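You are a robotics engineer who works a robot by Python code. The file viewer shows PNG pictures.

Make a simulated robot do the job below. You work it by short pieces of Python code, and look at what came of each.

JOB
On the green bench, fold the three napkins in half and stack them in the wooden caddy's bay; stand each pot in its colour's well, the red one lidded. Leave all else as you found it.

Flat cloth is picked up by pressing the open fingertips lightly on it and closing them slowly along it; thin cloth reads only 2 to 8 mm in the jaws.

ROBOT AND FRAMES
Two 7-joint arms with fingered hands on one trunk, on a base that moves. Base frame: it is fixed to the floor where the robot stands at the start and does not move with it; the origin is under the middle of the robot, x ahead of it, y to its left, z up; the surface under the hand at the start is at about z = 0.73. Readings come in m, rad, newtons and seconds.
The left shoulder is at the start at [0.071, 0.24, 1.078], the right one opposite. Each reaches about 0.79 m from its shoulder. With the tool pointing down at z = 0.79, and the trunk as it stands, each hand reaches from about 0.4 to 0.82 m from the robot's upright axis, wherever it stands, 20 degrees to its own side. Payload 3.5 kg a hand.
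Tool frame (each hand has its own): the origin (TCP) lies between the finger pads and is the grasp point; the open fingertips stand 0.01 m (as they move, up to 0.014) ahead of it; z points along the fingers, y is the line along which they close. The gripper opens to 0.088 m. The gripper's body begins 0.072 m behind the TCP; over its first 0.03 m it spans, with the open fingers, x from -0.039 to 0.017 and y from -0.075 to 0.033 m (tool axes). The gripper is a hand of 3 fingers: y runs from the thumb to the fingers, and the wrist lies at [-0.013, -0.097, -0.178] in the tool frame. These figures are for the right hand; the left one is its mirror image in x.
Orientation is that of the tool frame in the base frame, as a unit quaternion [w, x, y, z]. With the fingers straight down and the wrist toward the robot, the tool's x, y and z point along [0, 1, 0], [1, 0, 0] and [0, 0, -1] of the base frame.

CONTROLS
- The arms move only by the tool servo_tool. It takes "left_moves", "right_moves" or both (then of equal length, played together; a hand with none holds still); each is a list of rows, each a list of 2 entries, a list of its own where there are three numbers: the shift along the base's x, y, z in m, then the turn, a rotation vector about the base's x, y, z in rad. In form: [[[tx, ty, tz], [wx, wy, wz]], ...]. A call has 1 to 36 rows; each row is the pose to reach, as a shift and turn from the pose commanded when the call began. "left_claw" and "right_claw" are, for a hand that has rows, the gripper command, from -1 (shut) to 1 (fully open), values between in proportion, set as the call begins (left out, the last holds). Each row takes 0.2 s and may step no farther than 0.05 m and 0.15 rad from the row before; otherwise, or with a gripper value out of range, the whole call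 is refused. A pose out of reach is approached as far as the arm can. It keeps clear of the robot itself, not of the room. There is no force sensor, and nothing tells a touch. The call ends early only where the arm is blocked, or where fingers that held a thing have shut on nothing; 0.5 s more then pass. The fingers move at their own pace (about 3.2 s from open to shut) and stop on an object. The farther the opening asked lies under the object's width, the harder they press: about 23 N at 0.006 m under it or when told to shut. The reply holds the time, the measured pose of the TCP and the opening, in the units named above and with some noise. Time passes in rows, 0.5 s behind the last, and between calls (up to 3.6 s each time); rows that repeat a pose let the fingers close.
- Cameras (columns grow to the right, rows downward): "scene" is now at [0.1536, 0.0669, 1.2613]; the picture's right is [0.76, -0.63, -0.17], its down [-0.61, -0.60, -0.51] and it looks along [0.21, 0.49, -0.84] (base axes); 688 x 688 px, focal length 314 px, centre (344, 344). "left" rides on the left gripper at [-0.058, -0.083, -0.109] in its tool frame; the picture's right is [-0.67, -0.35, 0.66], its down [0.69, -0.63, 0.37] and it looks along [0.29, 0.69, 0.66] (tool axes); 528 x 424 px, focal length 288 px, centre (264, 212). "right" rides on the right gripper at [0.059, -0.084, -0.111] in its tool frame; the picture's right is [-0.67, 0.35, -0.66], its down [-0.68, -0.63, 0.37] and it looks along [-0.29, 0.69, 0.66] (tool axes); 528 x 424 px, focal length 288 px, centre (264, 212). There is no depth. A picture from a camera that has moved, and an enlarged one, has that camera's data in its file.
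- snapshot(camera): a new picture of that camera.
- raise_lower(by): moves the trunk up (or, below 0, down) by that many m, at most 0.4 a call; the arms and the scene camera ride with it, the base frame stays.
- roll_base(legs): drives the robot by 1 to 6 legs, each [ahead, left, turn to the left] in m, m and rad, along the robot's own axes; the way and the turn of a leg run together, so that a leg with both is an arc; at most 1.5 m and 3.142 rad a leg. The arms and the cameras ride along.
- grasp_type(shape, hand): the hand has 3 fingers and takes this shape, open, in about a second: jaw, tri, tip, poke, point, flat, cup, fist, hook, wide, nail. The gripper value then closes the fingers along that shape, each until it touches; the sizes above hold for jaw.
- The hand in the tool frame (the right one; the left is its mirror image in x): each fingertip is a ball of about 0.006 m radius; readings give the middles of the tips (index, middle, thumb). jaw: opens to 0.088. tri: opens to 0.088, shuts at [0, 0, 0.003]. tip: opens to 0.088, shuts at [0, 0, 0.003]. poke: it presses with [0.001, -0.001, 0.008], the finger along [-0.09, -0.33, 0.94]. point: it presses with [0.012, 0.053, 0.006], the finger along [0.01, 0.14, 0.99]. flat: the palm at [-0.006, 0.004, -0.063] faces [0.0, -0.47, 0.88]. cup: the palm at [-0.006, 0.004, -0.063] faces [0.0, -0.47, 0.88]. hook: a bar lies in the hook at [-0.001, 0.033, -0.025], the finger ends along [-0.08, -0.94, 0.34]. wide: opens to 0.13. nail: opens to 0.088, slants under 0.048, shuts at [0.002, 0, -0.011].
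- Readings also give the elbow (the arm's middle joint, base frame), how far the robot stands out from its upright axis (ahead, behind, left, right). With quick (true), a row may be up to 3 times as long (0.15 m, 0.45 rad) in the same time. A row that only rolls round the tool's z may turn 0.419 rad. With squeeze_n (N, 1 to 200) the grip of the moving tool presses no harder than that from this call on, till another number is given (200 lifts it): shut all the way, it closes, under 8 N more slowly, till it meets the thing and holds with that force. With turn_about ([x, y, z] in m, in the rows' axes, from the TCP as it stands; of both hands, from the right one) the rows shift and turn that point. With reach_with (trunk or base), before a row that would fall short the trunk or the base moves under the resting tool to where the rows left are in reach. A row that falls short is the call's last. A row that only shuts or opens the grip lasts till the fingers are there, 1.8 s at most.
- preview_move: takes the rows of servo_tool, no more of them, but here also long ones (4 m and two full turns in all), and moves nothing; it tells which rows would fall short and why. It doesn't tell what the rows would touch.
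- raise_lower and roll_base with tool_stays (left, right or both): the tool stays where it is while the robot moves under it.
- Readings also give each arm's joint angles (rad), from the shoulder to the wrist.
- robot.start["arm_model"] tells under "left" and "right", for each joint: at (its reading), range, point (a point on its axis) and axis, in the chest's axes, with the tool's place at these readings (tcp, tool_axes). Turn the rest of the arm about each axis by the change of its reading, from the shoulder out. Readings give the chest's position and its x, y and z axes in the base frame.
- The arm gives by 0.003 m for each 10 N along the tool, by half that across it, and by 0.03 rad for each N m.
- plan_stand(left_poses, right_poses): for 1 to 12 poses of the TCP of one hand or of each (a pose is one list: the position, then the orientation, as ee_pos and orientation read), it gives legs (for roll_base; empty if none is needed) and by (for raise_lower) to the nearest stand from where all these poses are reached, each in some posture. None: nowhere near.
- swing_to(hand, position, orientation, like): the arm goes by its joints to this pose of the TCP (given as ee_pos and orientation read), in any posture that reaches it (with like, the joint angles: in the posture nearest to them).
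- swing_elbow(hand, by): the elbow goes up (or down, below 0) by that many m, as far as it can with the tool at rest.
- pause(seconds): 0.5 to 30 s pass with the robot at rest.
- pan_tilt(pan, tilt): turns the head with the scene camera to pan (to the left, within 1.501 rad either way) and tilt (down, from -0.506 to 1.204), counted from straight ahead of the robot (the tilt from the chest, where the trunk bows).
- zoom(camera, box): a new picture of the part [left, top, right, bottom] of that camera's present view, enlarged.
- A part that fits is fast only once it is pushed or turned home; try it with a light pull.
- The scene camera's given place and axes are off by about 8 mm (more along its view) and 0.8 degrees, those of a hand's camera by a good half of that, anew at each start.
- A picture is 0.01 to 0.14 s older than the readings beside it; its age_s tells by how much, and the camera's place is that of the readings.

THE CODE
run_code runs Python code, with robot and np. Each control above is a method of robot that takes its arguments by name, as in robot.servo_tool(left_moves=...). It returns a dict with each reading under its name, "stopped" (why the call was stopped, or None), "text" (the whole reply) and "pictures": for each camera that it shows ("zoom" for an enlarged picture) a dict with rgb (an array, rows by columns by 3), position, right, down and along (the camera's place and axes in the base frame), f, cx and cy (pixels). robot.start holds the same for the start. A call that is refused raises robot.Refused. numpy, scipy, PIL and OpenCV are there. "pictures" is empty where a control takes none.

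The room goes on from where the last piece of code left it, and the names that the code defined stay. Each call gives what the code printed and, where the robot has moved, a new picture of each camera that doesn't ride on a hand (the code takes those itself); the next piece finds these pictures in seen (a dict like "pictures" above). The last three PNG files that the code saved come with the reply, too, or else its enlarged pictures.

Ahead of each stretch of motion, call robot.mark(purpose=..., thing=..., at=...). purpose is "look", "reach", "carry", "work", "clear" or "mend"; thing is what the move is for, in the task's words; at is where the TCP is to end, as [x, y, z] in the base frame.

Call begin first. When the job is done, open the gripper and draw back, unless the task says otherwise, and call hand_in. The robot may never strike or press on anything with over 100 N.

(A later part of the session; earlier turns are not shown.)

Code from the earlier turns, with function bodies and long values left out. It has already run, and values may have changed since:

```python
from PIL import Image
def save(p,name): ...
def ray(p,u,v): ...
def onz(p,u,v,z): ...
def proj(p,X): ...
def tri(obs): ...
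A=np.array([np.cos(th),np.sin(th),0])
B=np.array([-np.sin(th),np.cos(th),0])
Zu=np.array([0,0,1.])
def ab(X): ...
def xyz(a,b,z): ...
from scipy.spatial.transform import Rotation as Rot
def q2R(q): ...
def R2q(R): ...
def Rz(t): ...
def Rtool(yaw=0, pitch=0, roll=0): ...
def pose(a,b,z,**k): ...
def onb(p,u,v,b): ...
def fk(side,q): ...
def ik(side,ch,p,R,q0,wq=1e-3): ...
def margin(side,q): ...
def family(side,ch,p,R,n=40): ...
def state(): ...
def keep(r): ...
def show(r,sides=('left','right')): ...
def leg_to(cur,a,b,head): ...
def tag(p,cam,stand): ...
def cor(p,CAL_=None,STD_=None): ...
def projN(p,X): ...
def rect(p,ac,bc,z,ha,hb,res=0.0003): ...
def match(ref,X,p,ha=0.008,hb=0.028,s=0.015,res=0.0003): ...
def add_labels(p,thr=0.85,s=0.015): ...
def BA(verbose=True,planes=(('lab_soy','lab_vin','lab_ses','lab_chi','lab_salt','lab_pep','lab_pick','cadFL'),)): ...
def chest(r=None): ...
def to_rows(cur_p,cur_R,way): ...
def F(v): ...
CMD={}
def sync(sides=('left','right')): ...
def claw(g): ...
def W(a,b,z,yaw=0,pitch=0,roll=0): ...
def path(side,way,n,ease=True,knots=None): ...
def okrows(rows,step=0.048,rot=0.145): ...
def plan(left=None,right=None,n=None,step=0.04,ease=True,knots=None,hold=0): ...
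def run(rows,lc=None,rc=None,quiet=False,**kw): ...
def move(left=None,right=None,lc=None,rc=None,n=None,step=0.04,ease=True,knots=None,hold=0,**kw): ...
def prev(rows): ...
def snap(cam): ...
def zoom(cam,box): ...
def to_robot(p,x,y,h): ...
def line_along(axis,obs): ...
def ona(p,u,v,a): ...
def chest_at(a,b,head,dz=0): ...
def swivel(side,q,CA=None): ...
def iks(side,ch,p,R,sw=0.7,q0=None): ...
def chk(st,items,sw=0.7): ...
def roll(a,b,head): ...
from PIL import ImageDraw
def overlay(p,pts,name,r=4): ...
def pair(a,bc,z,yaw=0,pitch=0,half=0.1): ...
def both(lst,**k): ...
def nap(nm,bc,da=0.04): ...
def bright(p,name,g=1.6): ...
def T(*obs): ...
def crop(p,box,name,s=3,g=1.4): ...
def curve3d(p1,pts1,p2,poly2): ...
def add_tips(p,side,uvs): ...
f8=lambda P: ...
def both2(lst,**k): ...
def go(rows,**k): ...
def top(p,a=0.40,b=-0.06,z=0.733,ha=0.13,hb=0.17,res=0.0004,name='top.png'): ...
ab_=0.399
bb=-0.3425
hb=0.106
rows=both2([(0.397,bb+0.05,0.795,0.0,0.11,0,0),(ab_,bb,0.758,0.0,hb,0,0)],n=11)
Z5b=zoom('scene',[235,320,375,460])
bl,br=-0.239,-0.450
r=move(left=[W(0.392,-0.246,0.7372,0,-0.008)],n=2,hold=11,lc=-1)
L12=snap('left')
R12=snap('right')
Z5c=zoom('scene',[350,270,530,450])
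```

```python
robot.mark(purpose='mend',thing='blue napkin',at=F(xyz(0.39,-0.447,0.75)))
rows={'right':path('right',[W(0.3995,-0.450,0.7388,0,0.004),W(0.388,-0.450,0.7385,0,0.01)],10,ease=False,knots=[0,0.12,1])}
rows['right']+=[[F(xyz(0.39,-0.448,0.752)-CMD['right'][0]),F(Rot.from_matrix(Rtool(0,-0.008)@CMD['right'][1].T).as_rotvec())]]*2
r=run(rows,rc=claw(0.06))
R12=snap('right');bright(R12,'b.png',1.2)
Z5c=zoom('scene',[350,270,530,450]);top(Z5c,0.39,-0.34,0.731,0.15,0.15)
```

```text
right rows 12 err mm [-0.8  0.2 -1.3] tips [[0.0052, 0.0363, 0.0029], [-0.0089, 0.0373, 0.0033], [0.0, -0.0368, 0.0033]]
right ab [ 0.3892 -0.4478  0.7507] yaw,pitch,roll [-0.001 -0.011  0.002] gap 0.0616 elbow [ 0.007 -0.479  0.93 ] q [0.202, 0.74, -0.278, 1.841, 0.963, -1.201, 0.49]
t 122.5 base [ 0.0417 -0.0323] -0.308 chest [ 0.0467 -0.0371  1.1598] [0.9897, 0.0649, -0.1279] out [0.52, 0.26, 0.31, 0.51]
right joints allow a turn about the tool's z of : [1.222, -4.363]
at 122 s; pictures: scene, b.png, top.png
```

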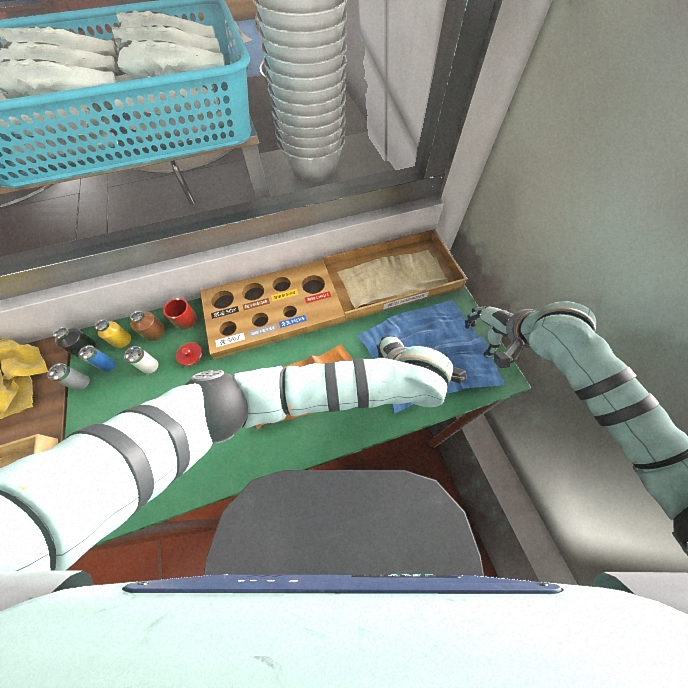

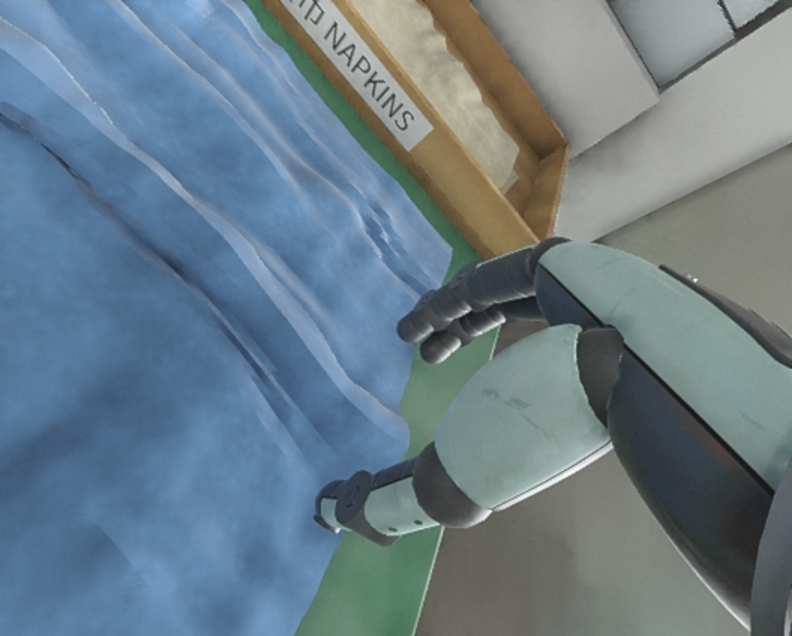

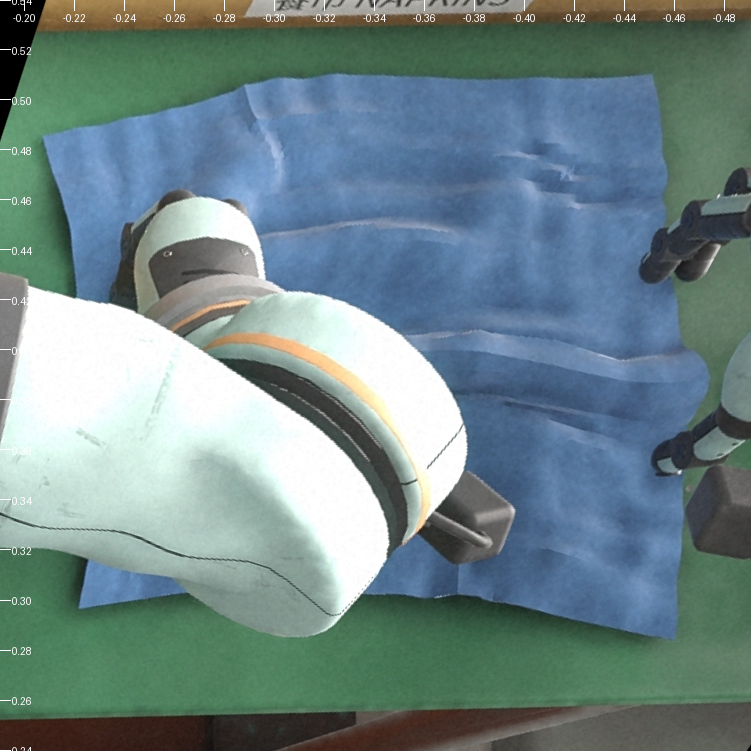

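```python
robot.mark(purpose='work',thing='blue napkin',at=F(xyz(0.404,-0.439,0.74)))
r=move(right=[W(0.404,-0.439,0.754,0,-0.012)],n=3,hold=2,rc=claw(0.04),quiet=True)
r=move(right=[W(0.404,-0.439,0.7368,0,-0.012)],n=3)
r=move(right=[W(0.4025,-0.439,0.737,0,-0.012)],n=6,hold=2,ease=False,rc=-1)
L12=snap('left');bright(L12,'a.png',1.2);R12=snap('right');bright(R12,'b.png',1.2)
Z5c=zoom('scene',[350,270,530,450]);top(Z5c,0.39,-0.34,0.731,0.15,0.15)
```

```text
right joints allow a turn about the tool's z of : [1.222, -4.363]
right rows 3 err mm [0.2 0.5 3.1] tips [[0.0049, 0.0255, 0.0035], [-0.0091, 0.0271, 0.0025], [0.0005, -0.026, 0.0019]]
right ab [ 0.4042 -0.4385  0.7399] yaw,pitch,roll [-0.003 -0.002 -0.001] gap 0.04 elbow [ 0.02  -0.469  0.923] q [0.239, 0.693, -0.309, 1.784, 0.913, -1.173, 0.482]
t 124.8 base [ 0.0417 -0.0323] -0.308 chest [ 0.0458 -0.0362  1.16  ] [0.9898, 0.0648, -0.1268] out [0.53, 0.26, 0.31, 0.5]
right joints allow a turn about the tool's z of : [1.047, -4.363]
right rows 8 err mm [ 0.6 -0.1  2.8] tips [[0.0076, 0.0116, 0.0028], [-0.0102, 0.0035, 0.0013], [0.0033, 0.003, -0.0019]]
right ab [ 0.4031 -0.4391  0.7398] yaw,pitch,roll [-0.003 -0.003  0.001] gap 0.0059 elbow [ 0.02  -0.47   0.923] q [0.236, 0.696, -0.307, 1.785, 0.916, -1.175, 0.483]
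t 128.1 base [ 0.0417 -0.0323] -0.308 chest [ 0.0463 -0.0361  1.1599] [0.9897, 0.0648, -0.1273] out [0.52, 0.26, 0.31, 0.5]
right joints allow a turn about the tool's z of : [1.047, -4.363]
at 128 s; pictures: scene, a.png, b.png, top.png
```

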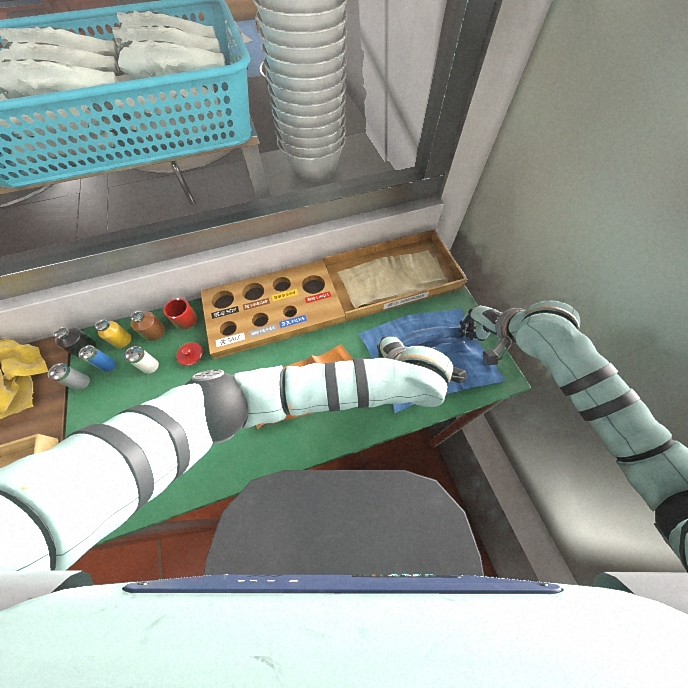

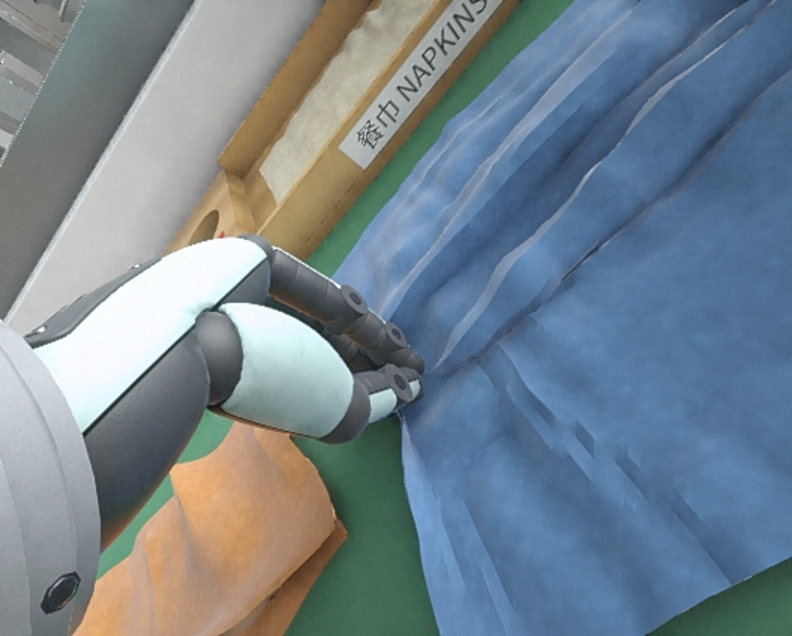

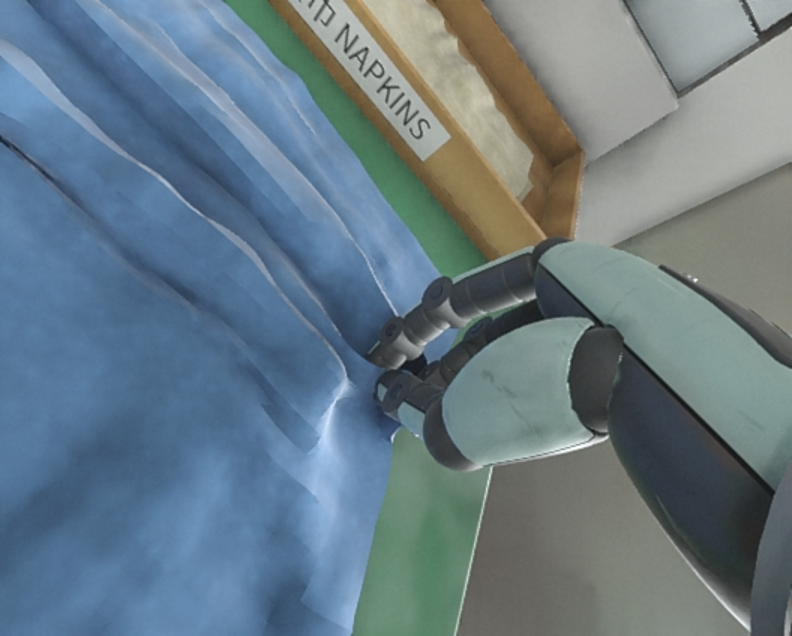

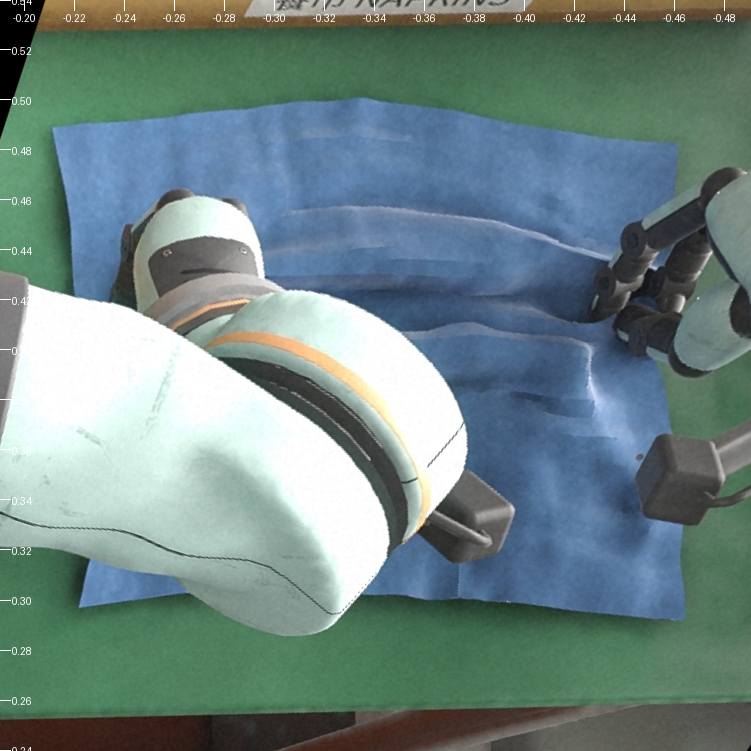

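```python
robot.mark(purpose='work',thing='blue napkin',at=F(xyz(0.50,-0.243,0.888)))
bcb=-0.339
rows=plan(left=[W(0.398,-0.246,0.785,0,0.02),W(0.42,-0.243,0.85,-0.03,0.12),W(0.51,bcb+0.0975,0.888,-0.05,0.3)],right=[W(0.402,-0.44,0.785,0,0.02),W(0.42,-0.438,0.85,0.03,0.12),W(0.508,bcb-0.0975,0.888,0.05,0.3)],n=12,knots=[0,0.22,0.55,1])
r=go(rows)
L12=snap('left');bright(L12,'a.png',1.2);R12=snap('right');bright(R12,'b.png',1.2)
Z=zoom('scene',[330,190,530,390]);save(Z,'c.png')
```

```text
left rows 12 err mm [ 0.1  0.4 -0.8] tips [[-0.0053, 0.0028, 0.0042], [0.0096, 0.0088, 0.0034], [0.0021, -0.0017, -0.0001]]
right rows 12 err mm [-0.1 -0.4 -1.4] tips [[0.0049, 0.011, 0.0042], [-0.0107, 0.0017, 0.002], [0.0016, 0.0054, -0.0025]]
left ab [ 0.5101 -0.2411  0.8872] yaw,pitch,roll [-0.048  0.301  0.004] gap 0.002 elbow [0.398 0.063 0.993] q [1.1, 0.131, -1.089, 1.571, 0.785, -2.276, 2.327]
right ab [ 0.5079 -0.4369  0.8866] yaw,pitch,roll [ 0.048  0.297 -0.002] gap 0.0002 elbow [ 0.089 -0.484  0.947] q [0.48, 0.695, -0.215, 1.826, 0.991, -1.178, 0.473]
t 131.3 base [ 0.0417 -0.0323] -0.308 chest [ 0.0484 -0.0376  1.1599] [0.9895, 0.065, -0.1293] out [0.6, 0.26, 0.3, 0.49]
left joints allow a turn about the tool's z of : [3.491, -0.698]
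right joints allow a turn about the tool's z of : [1.222, -4.363]
at 132 s; pictures: scene, a.png, b.png, c.png
```

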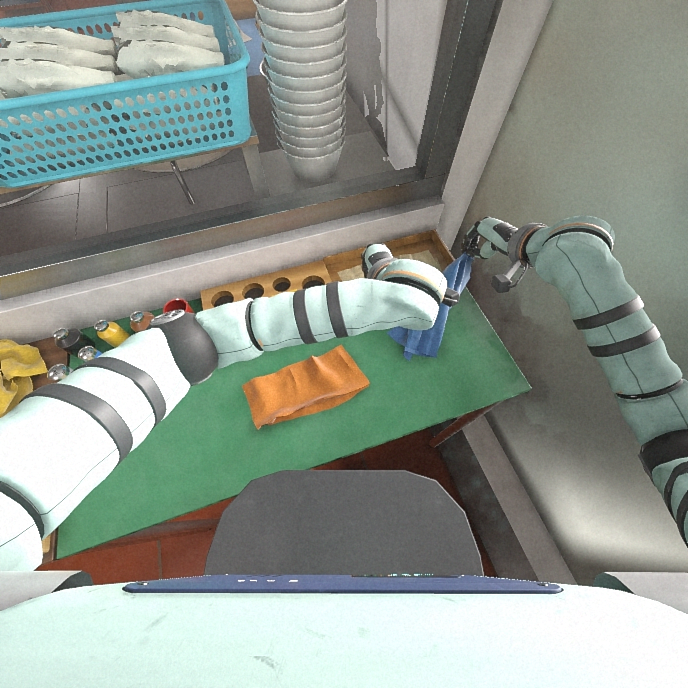

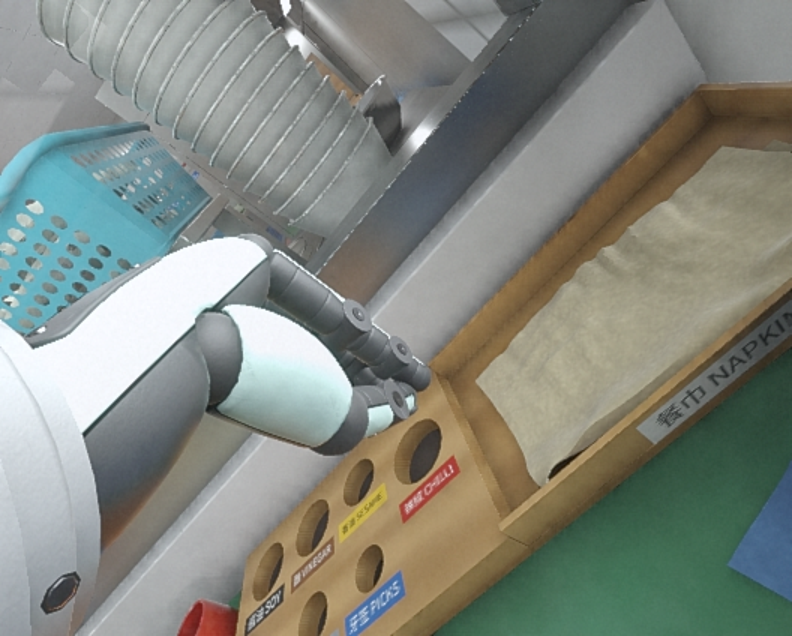

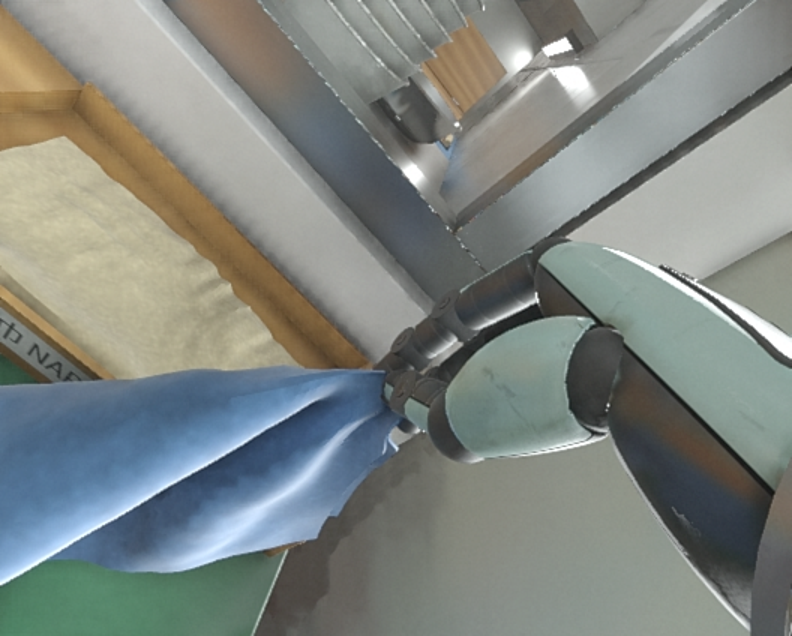

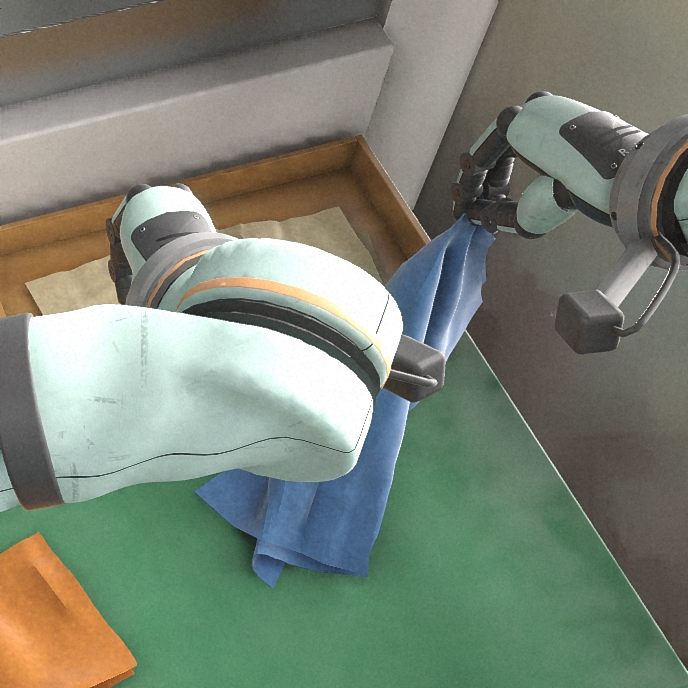

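```python
robot.mark(purpose='mend',thing='blue napkin',at=F(xyz(0.40,-0.19,0.83)))
rows=plan(left=[W(0.39,-0.185,0.83,-0.1,0.05)],n=6)
r=go(rows,lc=claw(0.05))
L12=snap('left');bright(L12,'a.png',1.2)
Z=zoom('scene',[370,225,520,375]);save(Z,'c.png')
R12=snap('right');bright(R12,'b.png',1.2)
```

```text
left rows 6 err mm [-0.1  0.6 -1.4] tips [[-0.0056, 0.0312, 0.0042], [0.0097, 0.0317, 0.0051], [0.0004, -0.031, 0.0039]]
left ab [ 0.3899 -0.1844  0.8286] yaw,pitch,roll [-0.103  0.057 -0.002] gap 0.0521 elbow [0.335 0.11  0.915] q [0.742, 0.127, -1.093, 1.909, 0.918, -2.566, 2.456]
t 133.3 base [ 0.0417 -0.0323] -0.308 chest [ 0.0481 -0.0371  1.1597] [0.9895, 0.0649, -0.1292] out [0.6, 0.26, 0.31, 0.49]
left joints allow a turn about the tool's z of : [5.934, -0.349]
at 133 s; pictures: scene, a.png, c.png, b.png
```

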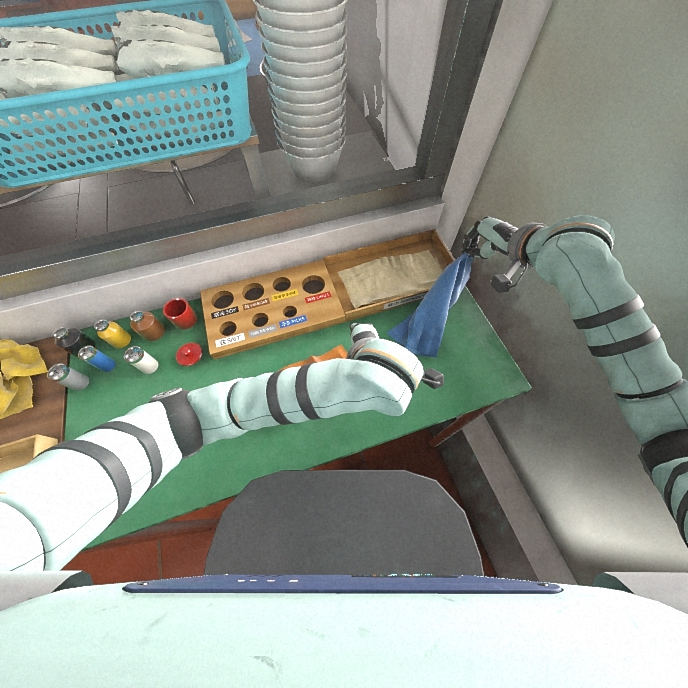

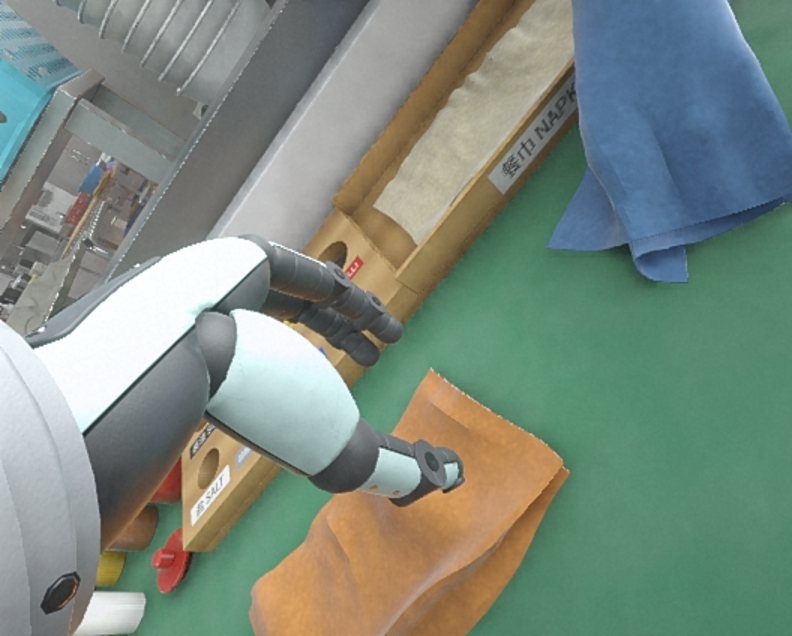

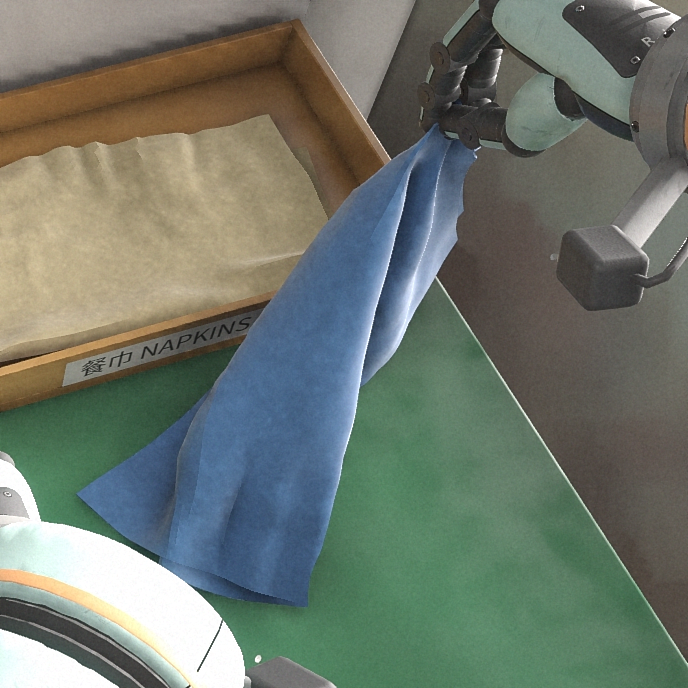

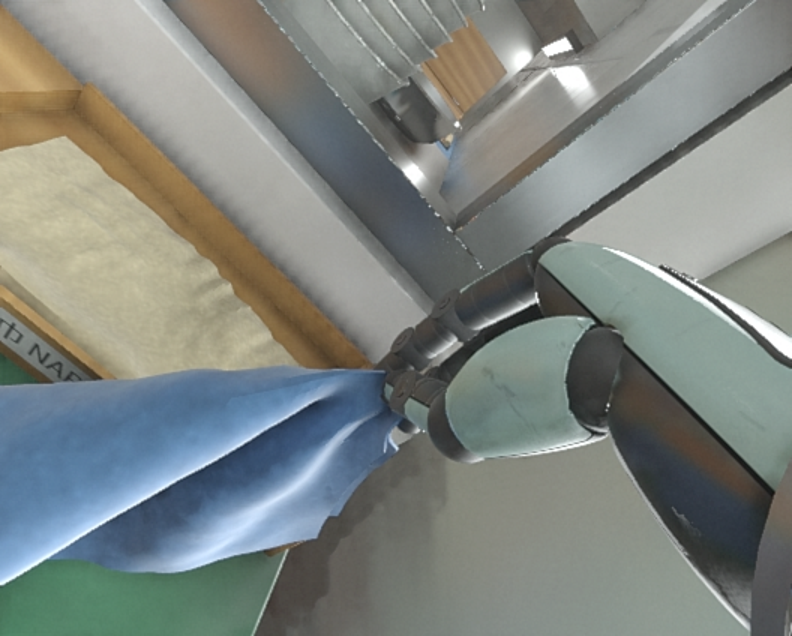

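```python
def Rside(side,psi,tilt=0.0,spin=0.0):
    # tool z points along bench yaw psi, tilted down by tilt; camera side up; spin about tool z
    z=np.cos(tilt)*(np.cos(psi)*A+np.sin(psi)*B)-np.sin(tilt)*Zu
    l=-np.sin(psi)*A+np.cos(psi)*B
    y=l if side=='left' else -l
    R=np.array([np.cross(y,z),y,z]).T
    return R@Rot.from_rotvec([0,0,spin]).as_matrix()
def tryik(side,p,R,sws=(0.5,1.0),q0=None):
    for sw in sws:
        q,e,pts=iks(side,chest(),p,R,sw,q0 if q0 is not None else state()[side+'_joint angles']);print(side,ab(p),'sw',sw,np.round(q,2),round(e,4),'elbow',np.round(ab(pts[3]),2),'wrist',np.round(ab(pts[5]),2))
tryik('left',xyz(0.47,-0.20,0.84),Rside('left',-1.2,0.15))
tryik('left',xyz(0.47,-0.20,0.84),Rside('left',-0.8,0.15))
tryik('right',xyz(0.47,-0.22,1.10),Rtool(0,0.7))
tryik('left',xyz(0.47,-0.12,1.14),Rside('left',-1.0,0.5))
tryik('left',xyz(0.47,-0.12,1.14),Rtool(-0.3,0.7))
tryik('right',xyz(0.47,-0.17,0.89),Rside('right',0.5,0.15))
tryik('right',xyz(0.47,-0.17,0.89),Rside('right',0.9,0.15))
tryik('left',xyz(0.50,-0.23,1.0),Rtool(0,0.5))
tryik('right',xyz(0.50,-0.45,1.0),Rtool(0,0.5))
```

```text
left [ 0.47 -0.2   0.84] sw 0.5 [ 0.22  0.21 -0.84  1.75 -0.87 -0.83  3.  ] 0.0003 elbow [0.22 0.2  0.86] wrist [ 0.32 -0.07  0.85]
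left [ 0.47 -0.2   0.84] sw 1.0 [ 0.22  0.21 -0.85  1.76 -0.87 -0.84  3.  ] 0.0008 elbow [0.22 0.2  0.86] wrist [ 0.32 -0.07  0.85]
left [ 0.47 -0.2   0.84] sw 0.5 [-0.08 -0.34 -0.58  1.61 -1.47 -0.79  3.  ] 0.0094 elbow [0.09 0.08 0.88] wrist [ 0.28 -0.14  0.86]
left [ 0.47 -0.2   0.84] sw 1.0 [-0.07 -0.32 -0.6   1.61 -1.43 -0.82  3.  ] 0.0098 elbow [0.1  0.08 0.88] wrist [ 0.28 -0.14  0.86]
right [ 0.47 -0.22  1.1 ] sw 0.5 [ 0.77  0.26 -0.44  2.42  0.61 -1.95  1.15] 0.0 elbow [ 0.21 -0.38  0.94] wrist [ 0.28 -0.23  1.17]
right [ 0.47 -0.22  1.1 ] sw 1.0 [ 1.01  0.65 -0.69  2.43  0.74 -1.92  1.62] 0.0 elbow [ 0.22 -0.47  1.03] wrist [ 0.28 -0.23  1.17]
left [ 0.47 -0.12  1.14] sw 0.5 [ 0.84 -0.08 -0.44  2.46  0.77 -2.86  2.84] 0.0003 elbow [0.33 0.05 0.94] wrist [ 0.3  -0.04  1.21]
left [ 0.47 -0.12  1.14] sw 1.0 [ 0.84 -0.08 -0.44  2.46  0.78 -2.86  2.84] 0.0009 elbow [0.34 0.05 0.94] wrist [ 0.3  -0.04  1.21]
left [ 0.47 -0.12  1.14] sw 0.5 [ 0.95  0.06 -0.55  2.43  0.64 -2.67  1.6 ] 0.0 elbow [0.37 0.07 0.96] wrist [ 0.29 -0.05  1.21]
left [ 0.47 -0.12  1.14] sw 1.0 [ 1.02  0.17 -0.6   2.43  0.92 -2.86  1.92] 0.0005 elbow [0.4  0.09 0.99] wrist [ 0.29 -0.05  1.21]
right [ 0.47 -0.17  0.89] sw 0.5 [ 0.28  0.31 -0.92  1.97 -0.64 -1.15  3.  ] 0.0001 elbow [ 0.06 -0.36  0.87] wrist [ 0.27 -0.17  0.9 ]
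right [ 0.47 -0.17  0.89] sw 1.0 [ 0.29  0.31 -0.92  1.97 -0.64 -1.15  3.  ] 0.0005 elbow [ 0.06 -0.36  0.87] wrist [ 0.27 -0.17  0.9 ]
right [ 0.47 -0.17  0.89] sw 0.5 [ 0.22  0.4  -0.7   1.98 -0.26 -0.51  2.35] 0.0 elbow [ 0.03 -0.39  0.87] wrist [ 0.28 -0.25  0.9 ]
right [ 0.47 -0.17  0.89] sw 1.0 [ 0.46  0.63 -0.98  1.99 -0.52 -0.73  3.  ] 0.0001 elbow [ 0.08 -0.45  0.92] wrist [ 0.28 -0.25  0.9 ]
left [ 0.5  -0.23  1.  ] sw 0.5 [ 0.93 -0.11 -0.77  1.74  0.3  -2.44  1.93] 0.0 elbow [0.34 0.03 0.96] wrist [ 0.33 -0.22  1.11]
left [ 0.5  -0.23  1.  ] sw 1.0 [ 1.22  0.13 -1.03  1.75  1.12 -2.85  2.68] 0.0 elbow [0.41 0.05 1.03] wrist [ 0.33 -0.22  1.11]
right [ 0.5  -0.45  1.  ] sw 0.5 [ 0.5   0.55  0.08  2.01  1.04 -1.4   0.46] 0.0 elbow [ 0.11 -0.46  0.93] wrist [ 0.33 -0.46  1.11]
right [ 0.5  -0.45  1.  ] sw 1.0 [ 0.53  0.96 -0.22  2.01  0.98 -1.07  0.74] 0.0 elbow [ 0.07 -0.54  1.01] wrist [ 0.33 -0.46  1.11]
at 133 s; pictures: none, as the robot has not moved
```

```python
robot.mark(purpose='mend',thing='blue napkin',at=F(xyz(0.44,-0.15,0.85)))
rows=plan(left=[(xyz(0.42,-0.15,0.86),Rside('left',-1.5,0.8)),(xyz(0.44,-0.15,0.85),Rside('left',-1.45,0.15))],right=[W(0.485,-0.37,1.02,0.05,0.45),W(0.47,-0.29,1.085,0.05,0.6)],n=12,knots=[0,0.55,1])
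r=go(rows)
L12=snap('left');bright(L12,'a.png',1.2)
Z=zoom('scene',[310,150,540,380]);save(Z,'c.png')
```

```text
left rows 13 err mm [ 0.5  0.8 -1.4] tips [[-0.0056, 0.0312, 0.0042], [0.0097, 0.0317, 0.0051], [0.0004, -0.031, 0.0039]]
right rows 13 err mm [ 0.1  0.6 -1.7] tips [[0.0049, 0.011, 0.0042], [-0.0107, 0.0017, 0.002], [0.0011, 0.0049, -0.0029]]
left ab [ 0.4405 -0.1492  0.8486] yaw,pitch,roll [ 0.125 -0.    -1.418] gap 0.0521 elbow [0.204 0.278 0.873] q [0.094, 0.429, -0.768, 1.974, -0.719, -0.496, 2.737]
right ab [ 0.4701 -0.2894  1.0833] yaw,pitch,roll [0.047 0.592 0.004] gap 0.0 elbow [ 0.168 -0.467  0.971] q [0.742, 0.602, -0.288, 2.398, 0.934, -1.773, 1.155]
t 136.6 base [ 0.0417 -0.0323] -0.308 chest [ 0.048  -0.036   1.1599] [0.9896, 0.0649, -0.1286] out [0.52, 0.26, 0.42, 0.45]
left joints allow a turn about the tool's z of : [0.175, -1.571]
right joints allow a turn about the tool's z of : [1.222, -5.236]
at 137 s; pictures: scene, a.png, c.png
```

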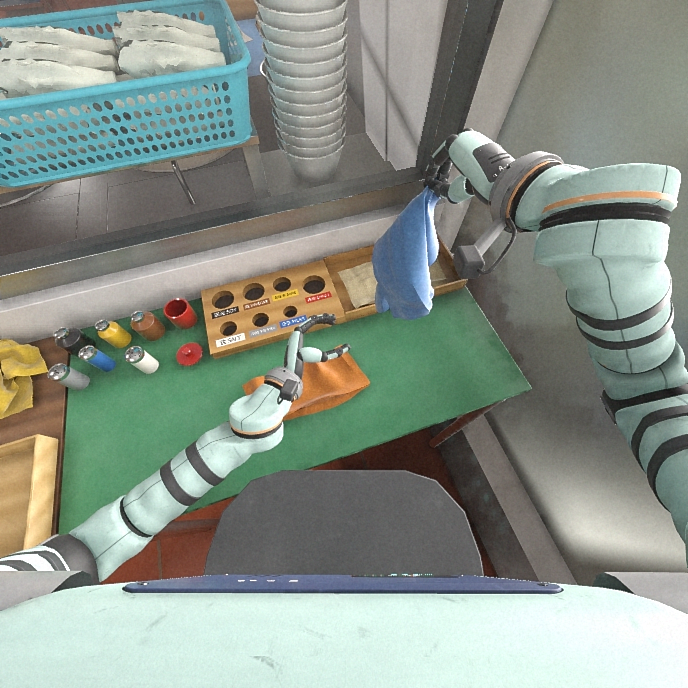

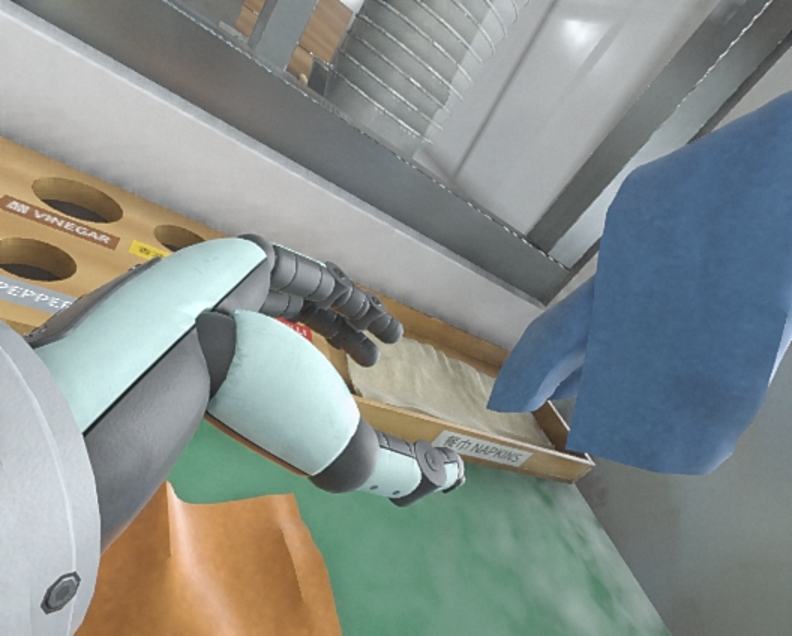

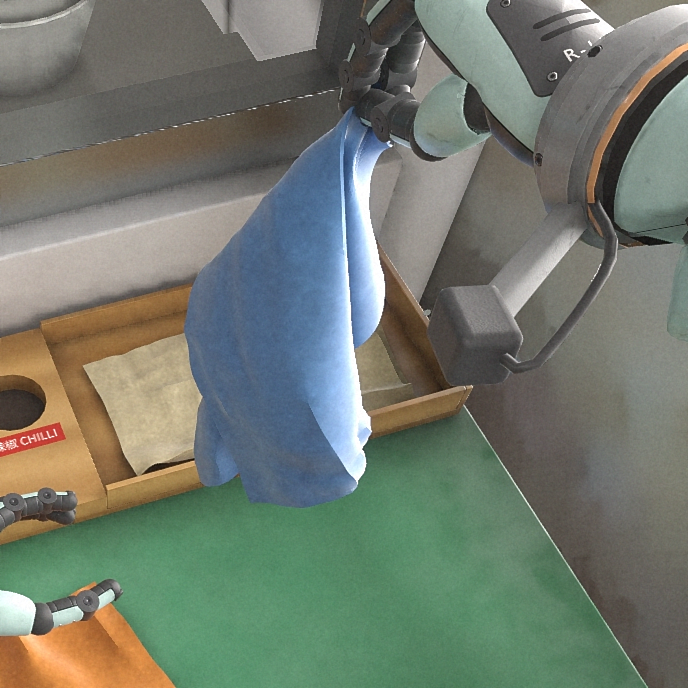

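```python
Zl=zoom('left',[300,150,528,333]);bright(Zl,'a.png',1.5)
Zs=zoom('scene',[365,255,440,330]);bright(Zs,'b.png',1.2)
R12=snap('right');bright(R12,'c.png',1.3)
T((L12,488/1.5,408/1.5),(Z,205,486));T((L12,568/1.5,450/1.5),(Z,250,501));T((L12,710/1.5,473/1.5),(Z,345,497))
```

```text
[ 0.4757 -0.2418  0.825 ] 2.0
[ 0.441  -0.2593  0.8448] 2.9
[ 0.4091 -0.2994  0.8802] 1.1
at 139 s; pictures: a.png, b.png, c.png
```

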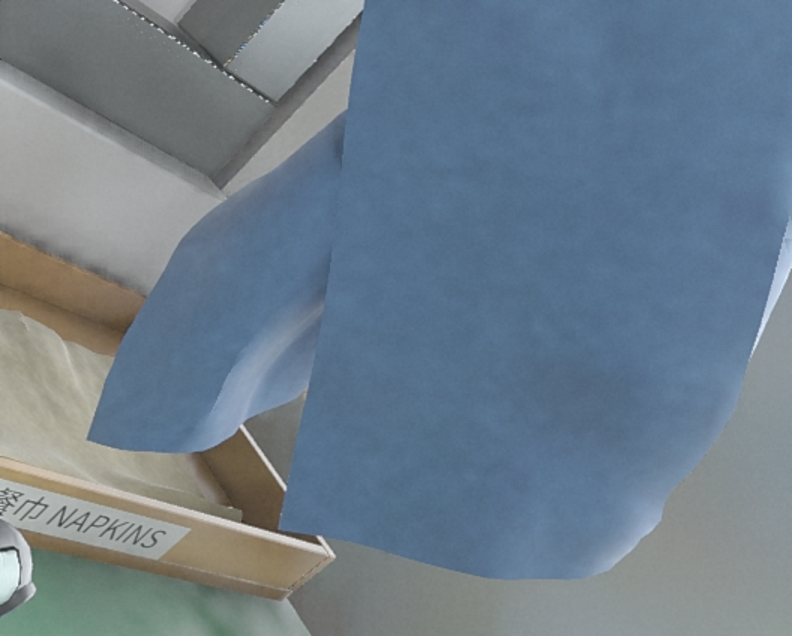

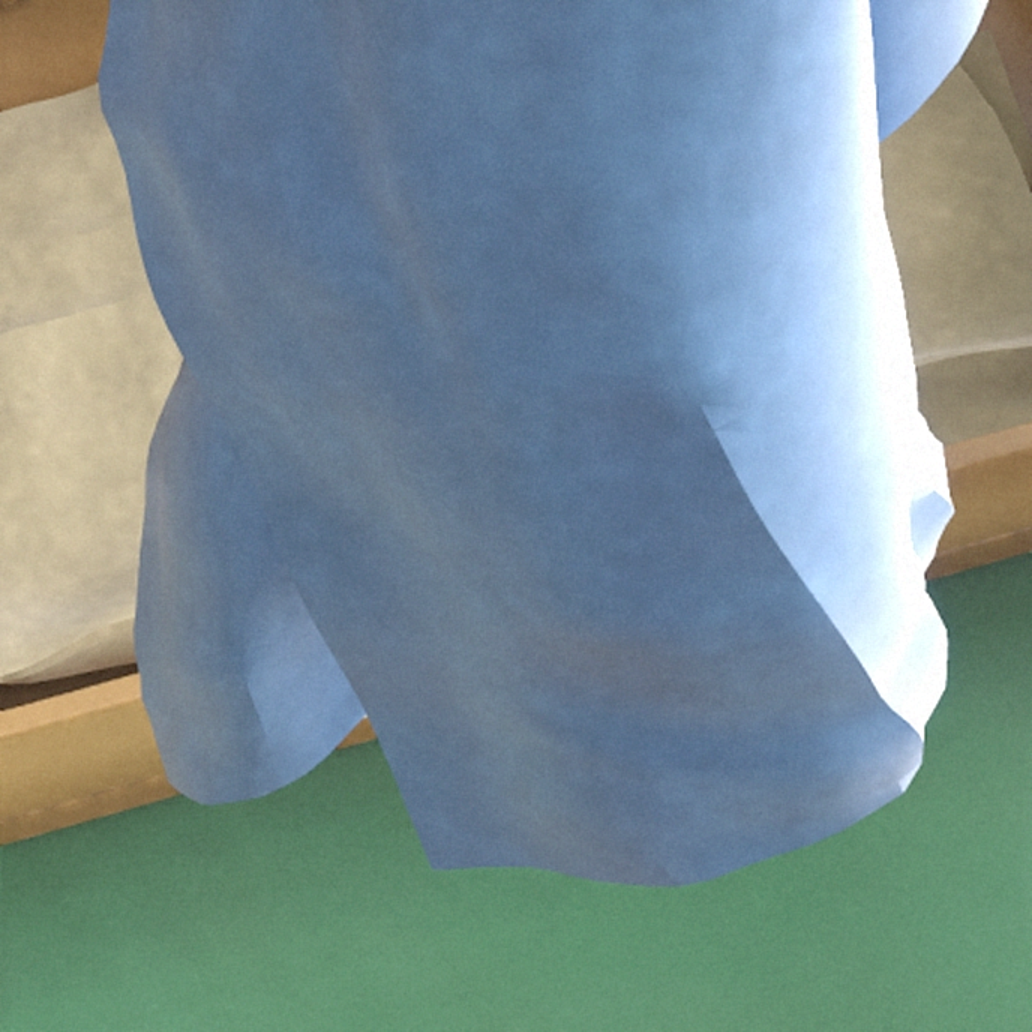

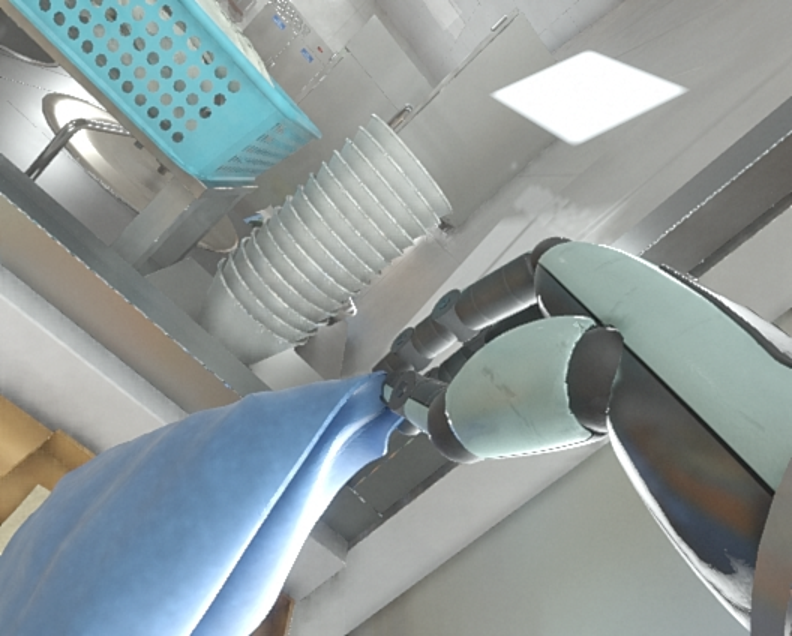

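```python
def epi(p1,pts,p2,name,zr=(0.78,0.98),s=1.5):
    im=Image.fromarray((255*(p2['rgb']/255.)**(1/1.2)).astype(np.uint8));im=im.resize((int(im.width*s),int(im.height*s)),Image.BICUBIC);d=ImageDraw.Draw(im)
    for k,(u,v) in enumerate(pts):
        o,dd=ray(cor(p1),u,v);X=o+np.linspace(0.05,0.8,76)[:,None]*dd;uv=projN(cor(p2),X)*s
        d.line([tuple(x) for x in uv],fill=['red','yellow','lime','cyan','magenta','white'][k%6])
    im.save(name)
epi(Zl,np.array([(88,440),(130,330),(180,240),(200,452),(245,422),(280,530)])/1.5,Zs,'a.png')
```

```text
at 139 s; pictures: a.png
```

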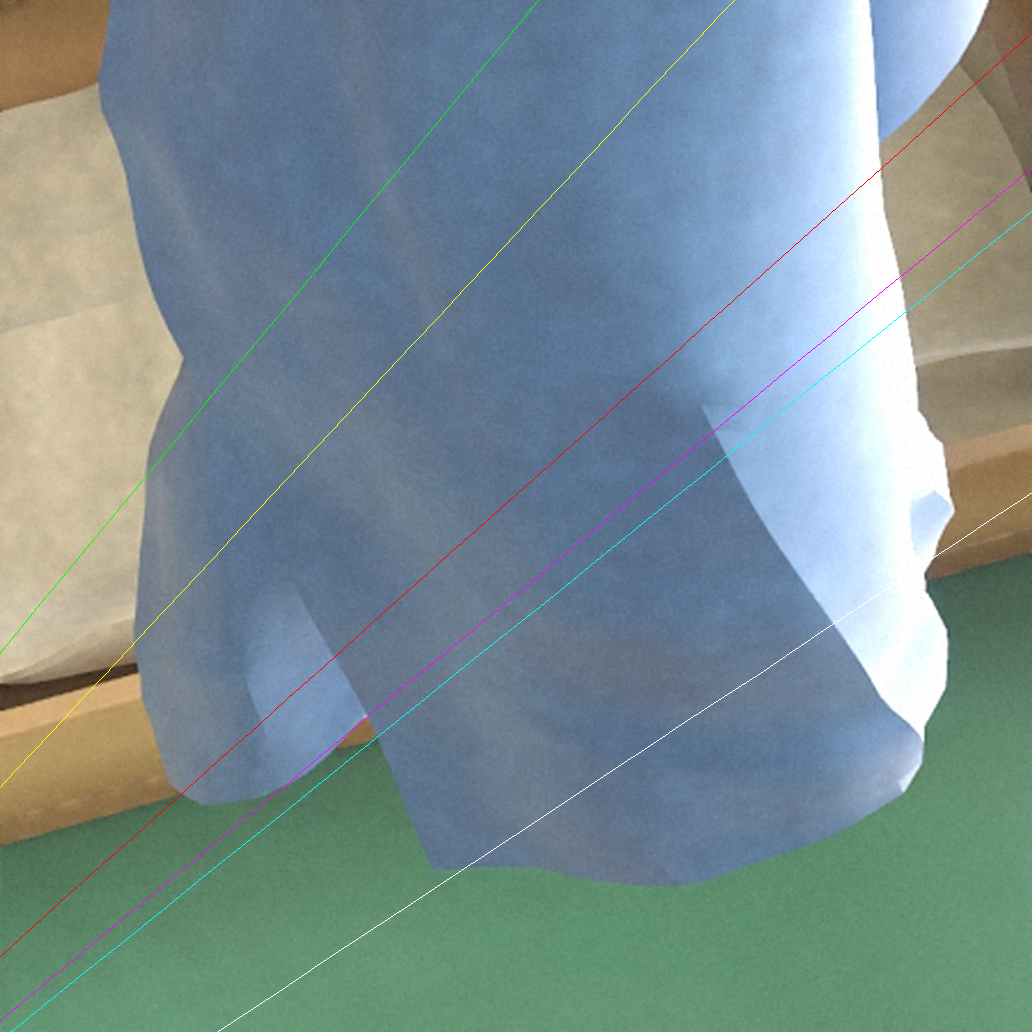

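```python
Zl_a=zoom('left',[300,150,528,333])
robot.mark(purpose='mend',thing='blue napkin',at=F(xyz(0.48,-0.255,0.83)))
r=go(plan(left=[(xyz(0.485,-0.195,0.828),Rside('left',-1.45,0.15))],n=4))
Zl_b=zoom('left',[240,150,500,358]);bright(Zl_a,'a.png',1.5);bright(Zl_b,'b.png',1.5)
Zs=zoom('scene',[340,255,440,355]);bright(Zs,'c.png',1.2)
```

```text
left rows 4 err mm [ 0.1  0.4 -1.2] tips [[-0.0056, 0.0312, 0.0042], [0.0097, 0.0317, 0.0051], [0.0004, -0.031, 0.0039]]
left ab [ 0.4851 -0.1946  0.8268] yaw,pitch,roll [ 0.125  0.001 -1.42 ] gap 0.0521 elbow [0.21  0.212 0.859] q [0.178, 0.216, -0.646, 1.709, -0.675, -0.319, 2.522]
t 139.8 base [ 0.0417 -0.0323] -0.308 chest [ 0.0481 -0.0362  1.1598] [0.9895, 0.0649, -0.1288] out [0.52, 0.26, 0.35, 0.45]
left joints allow a turn about the tool's z of : [0.175, -1.745]
at 140 s; pictures: scene, a.png, b.png, c.png
```

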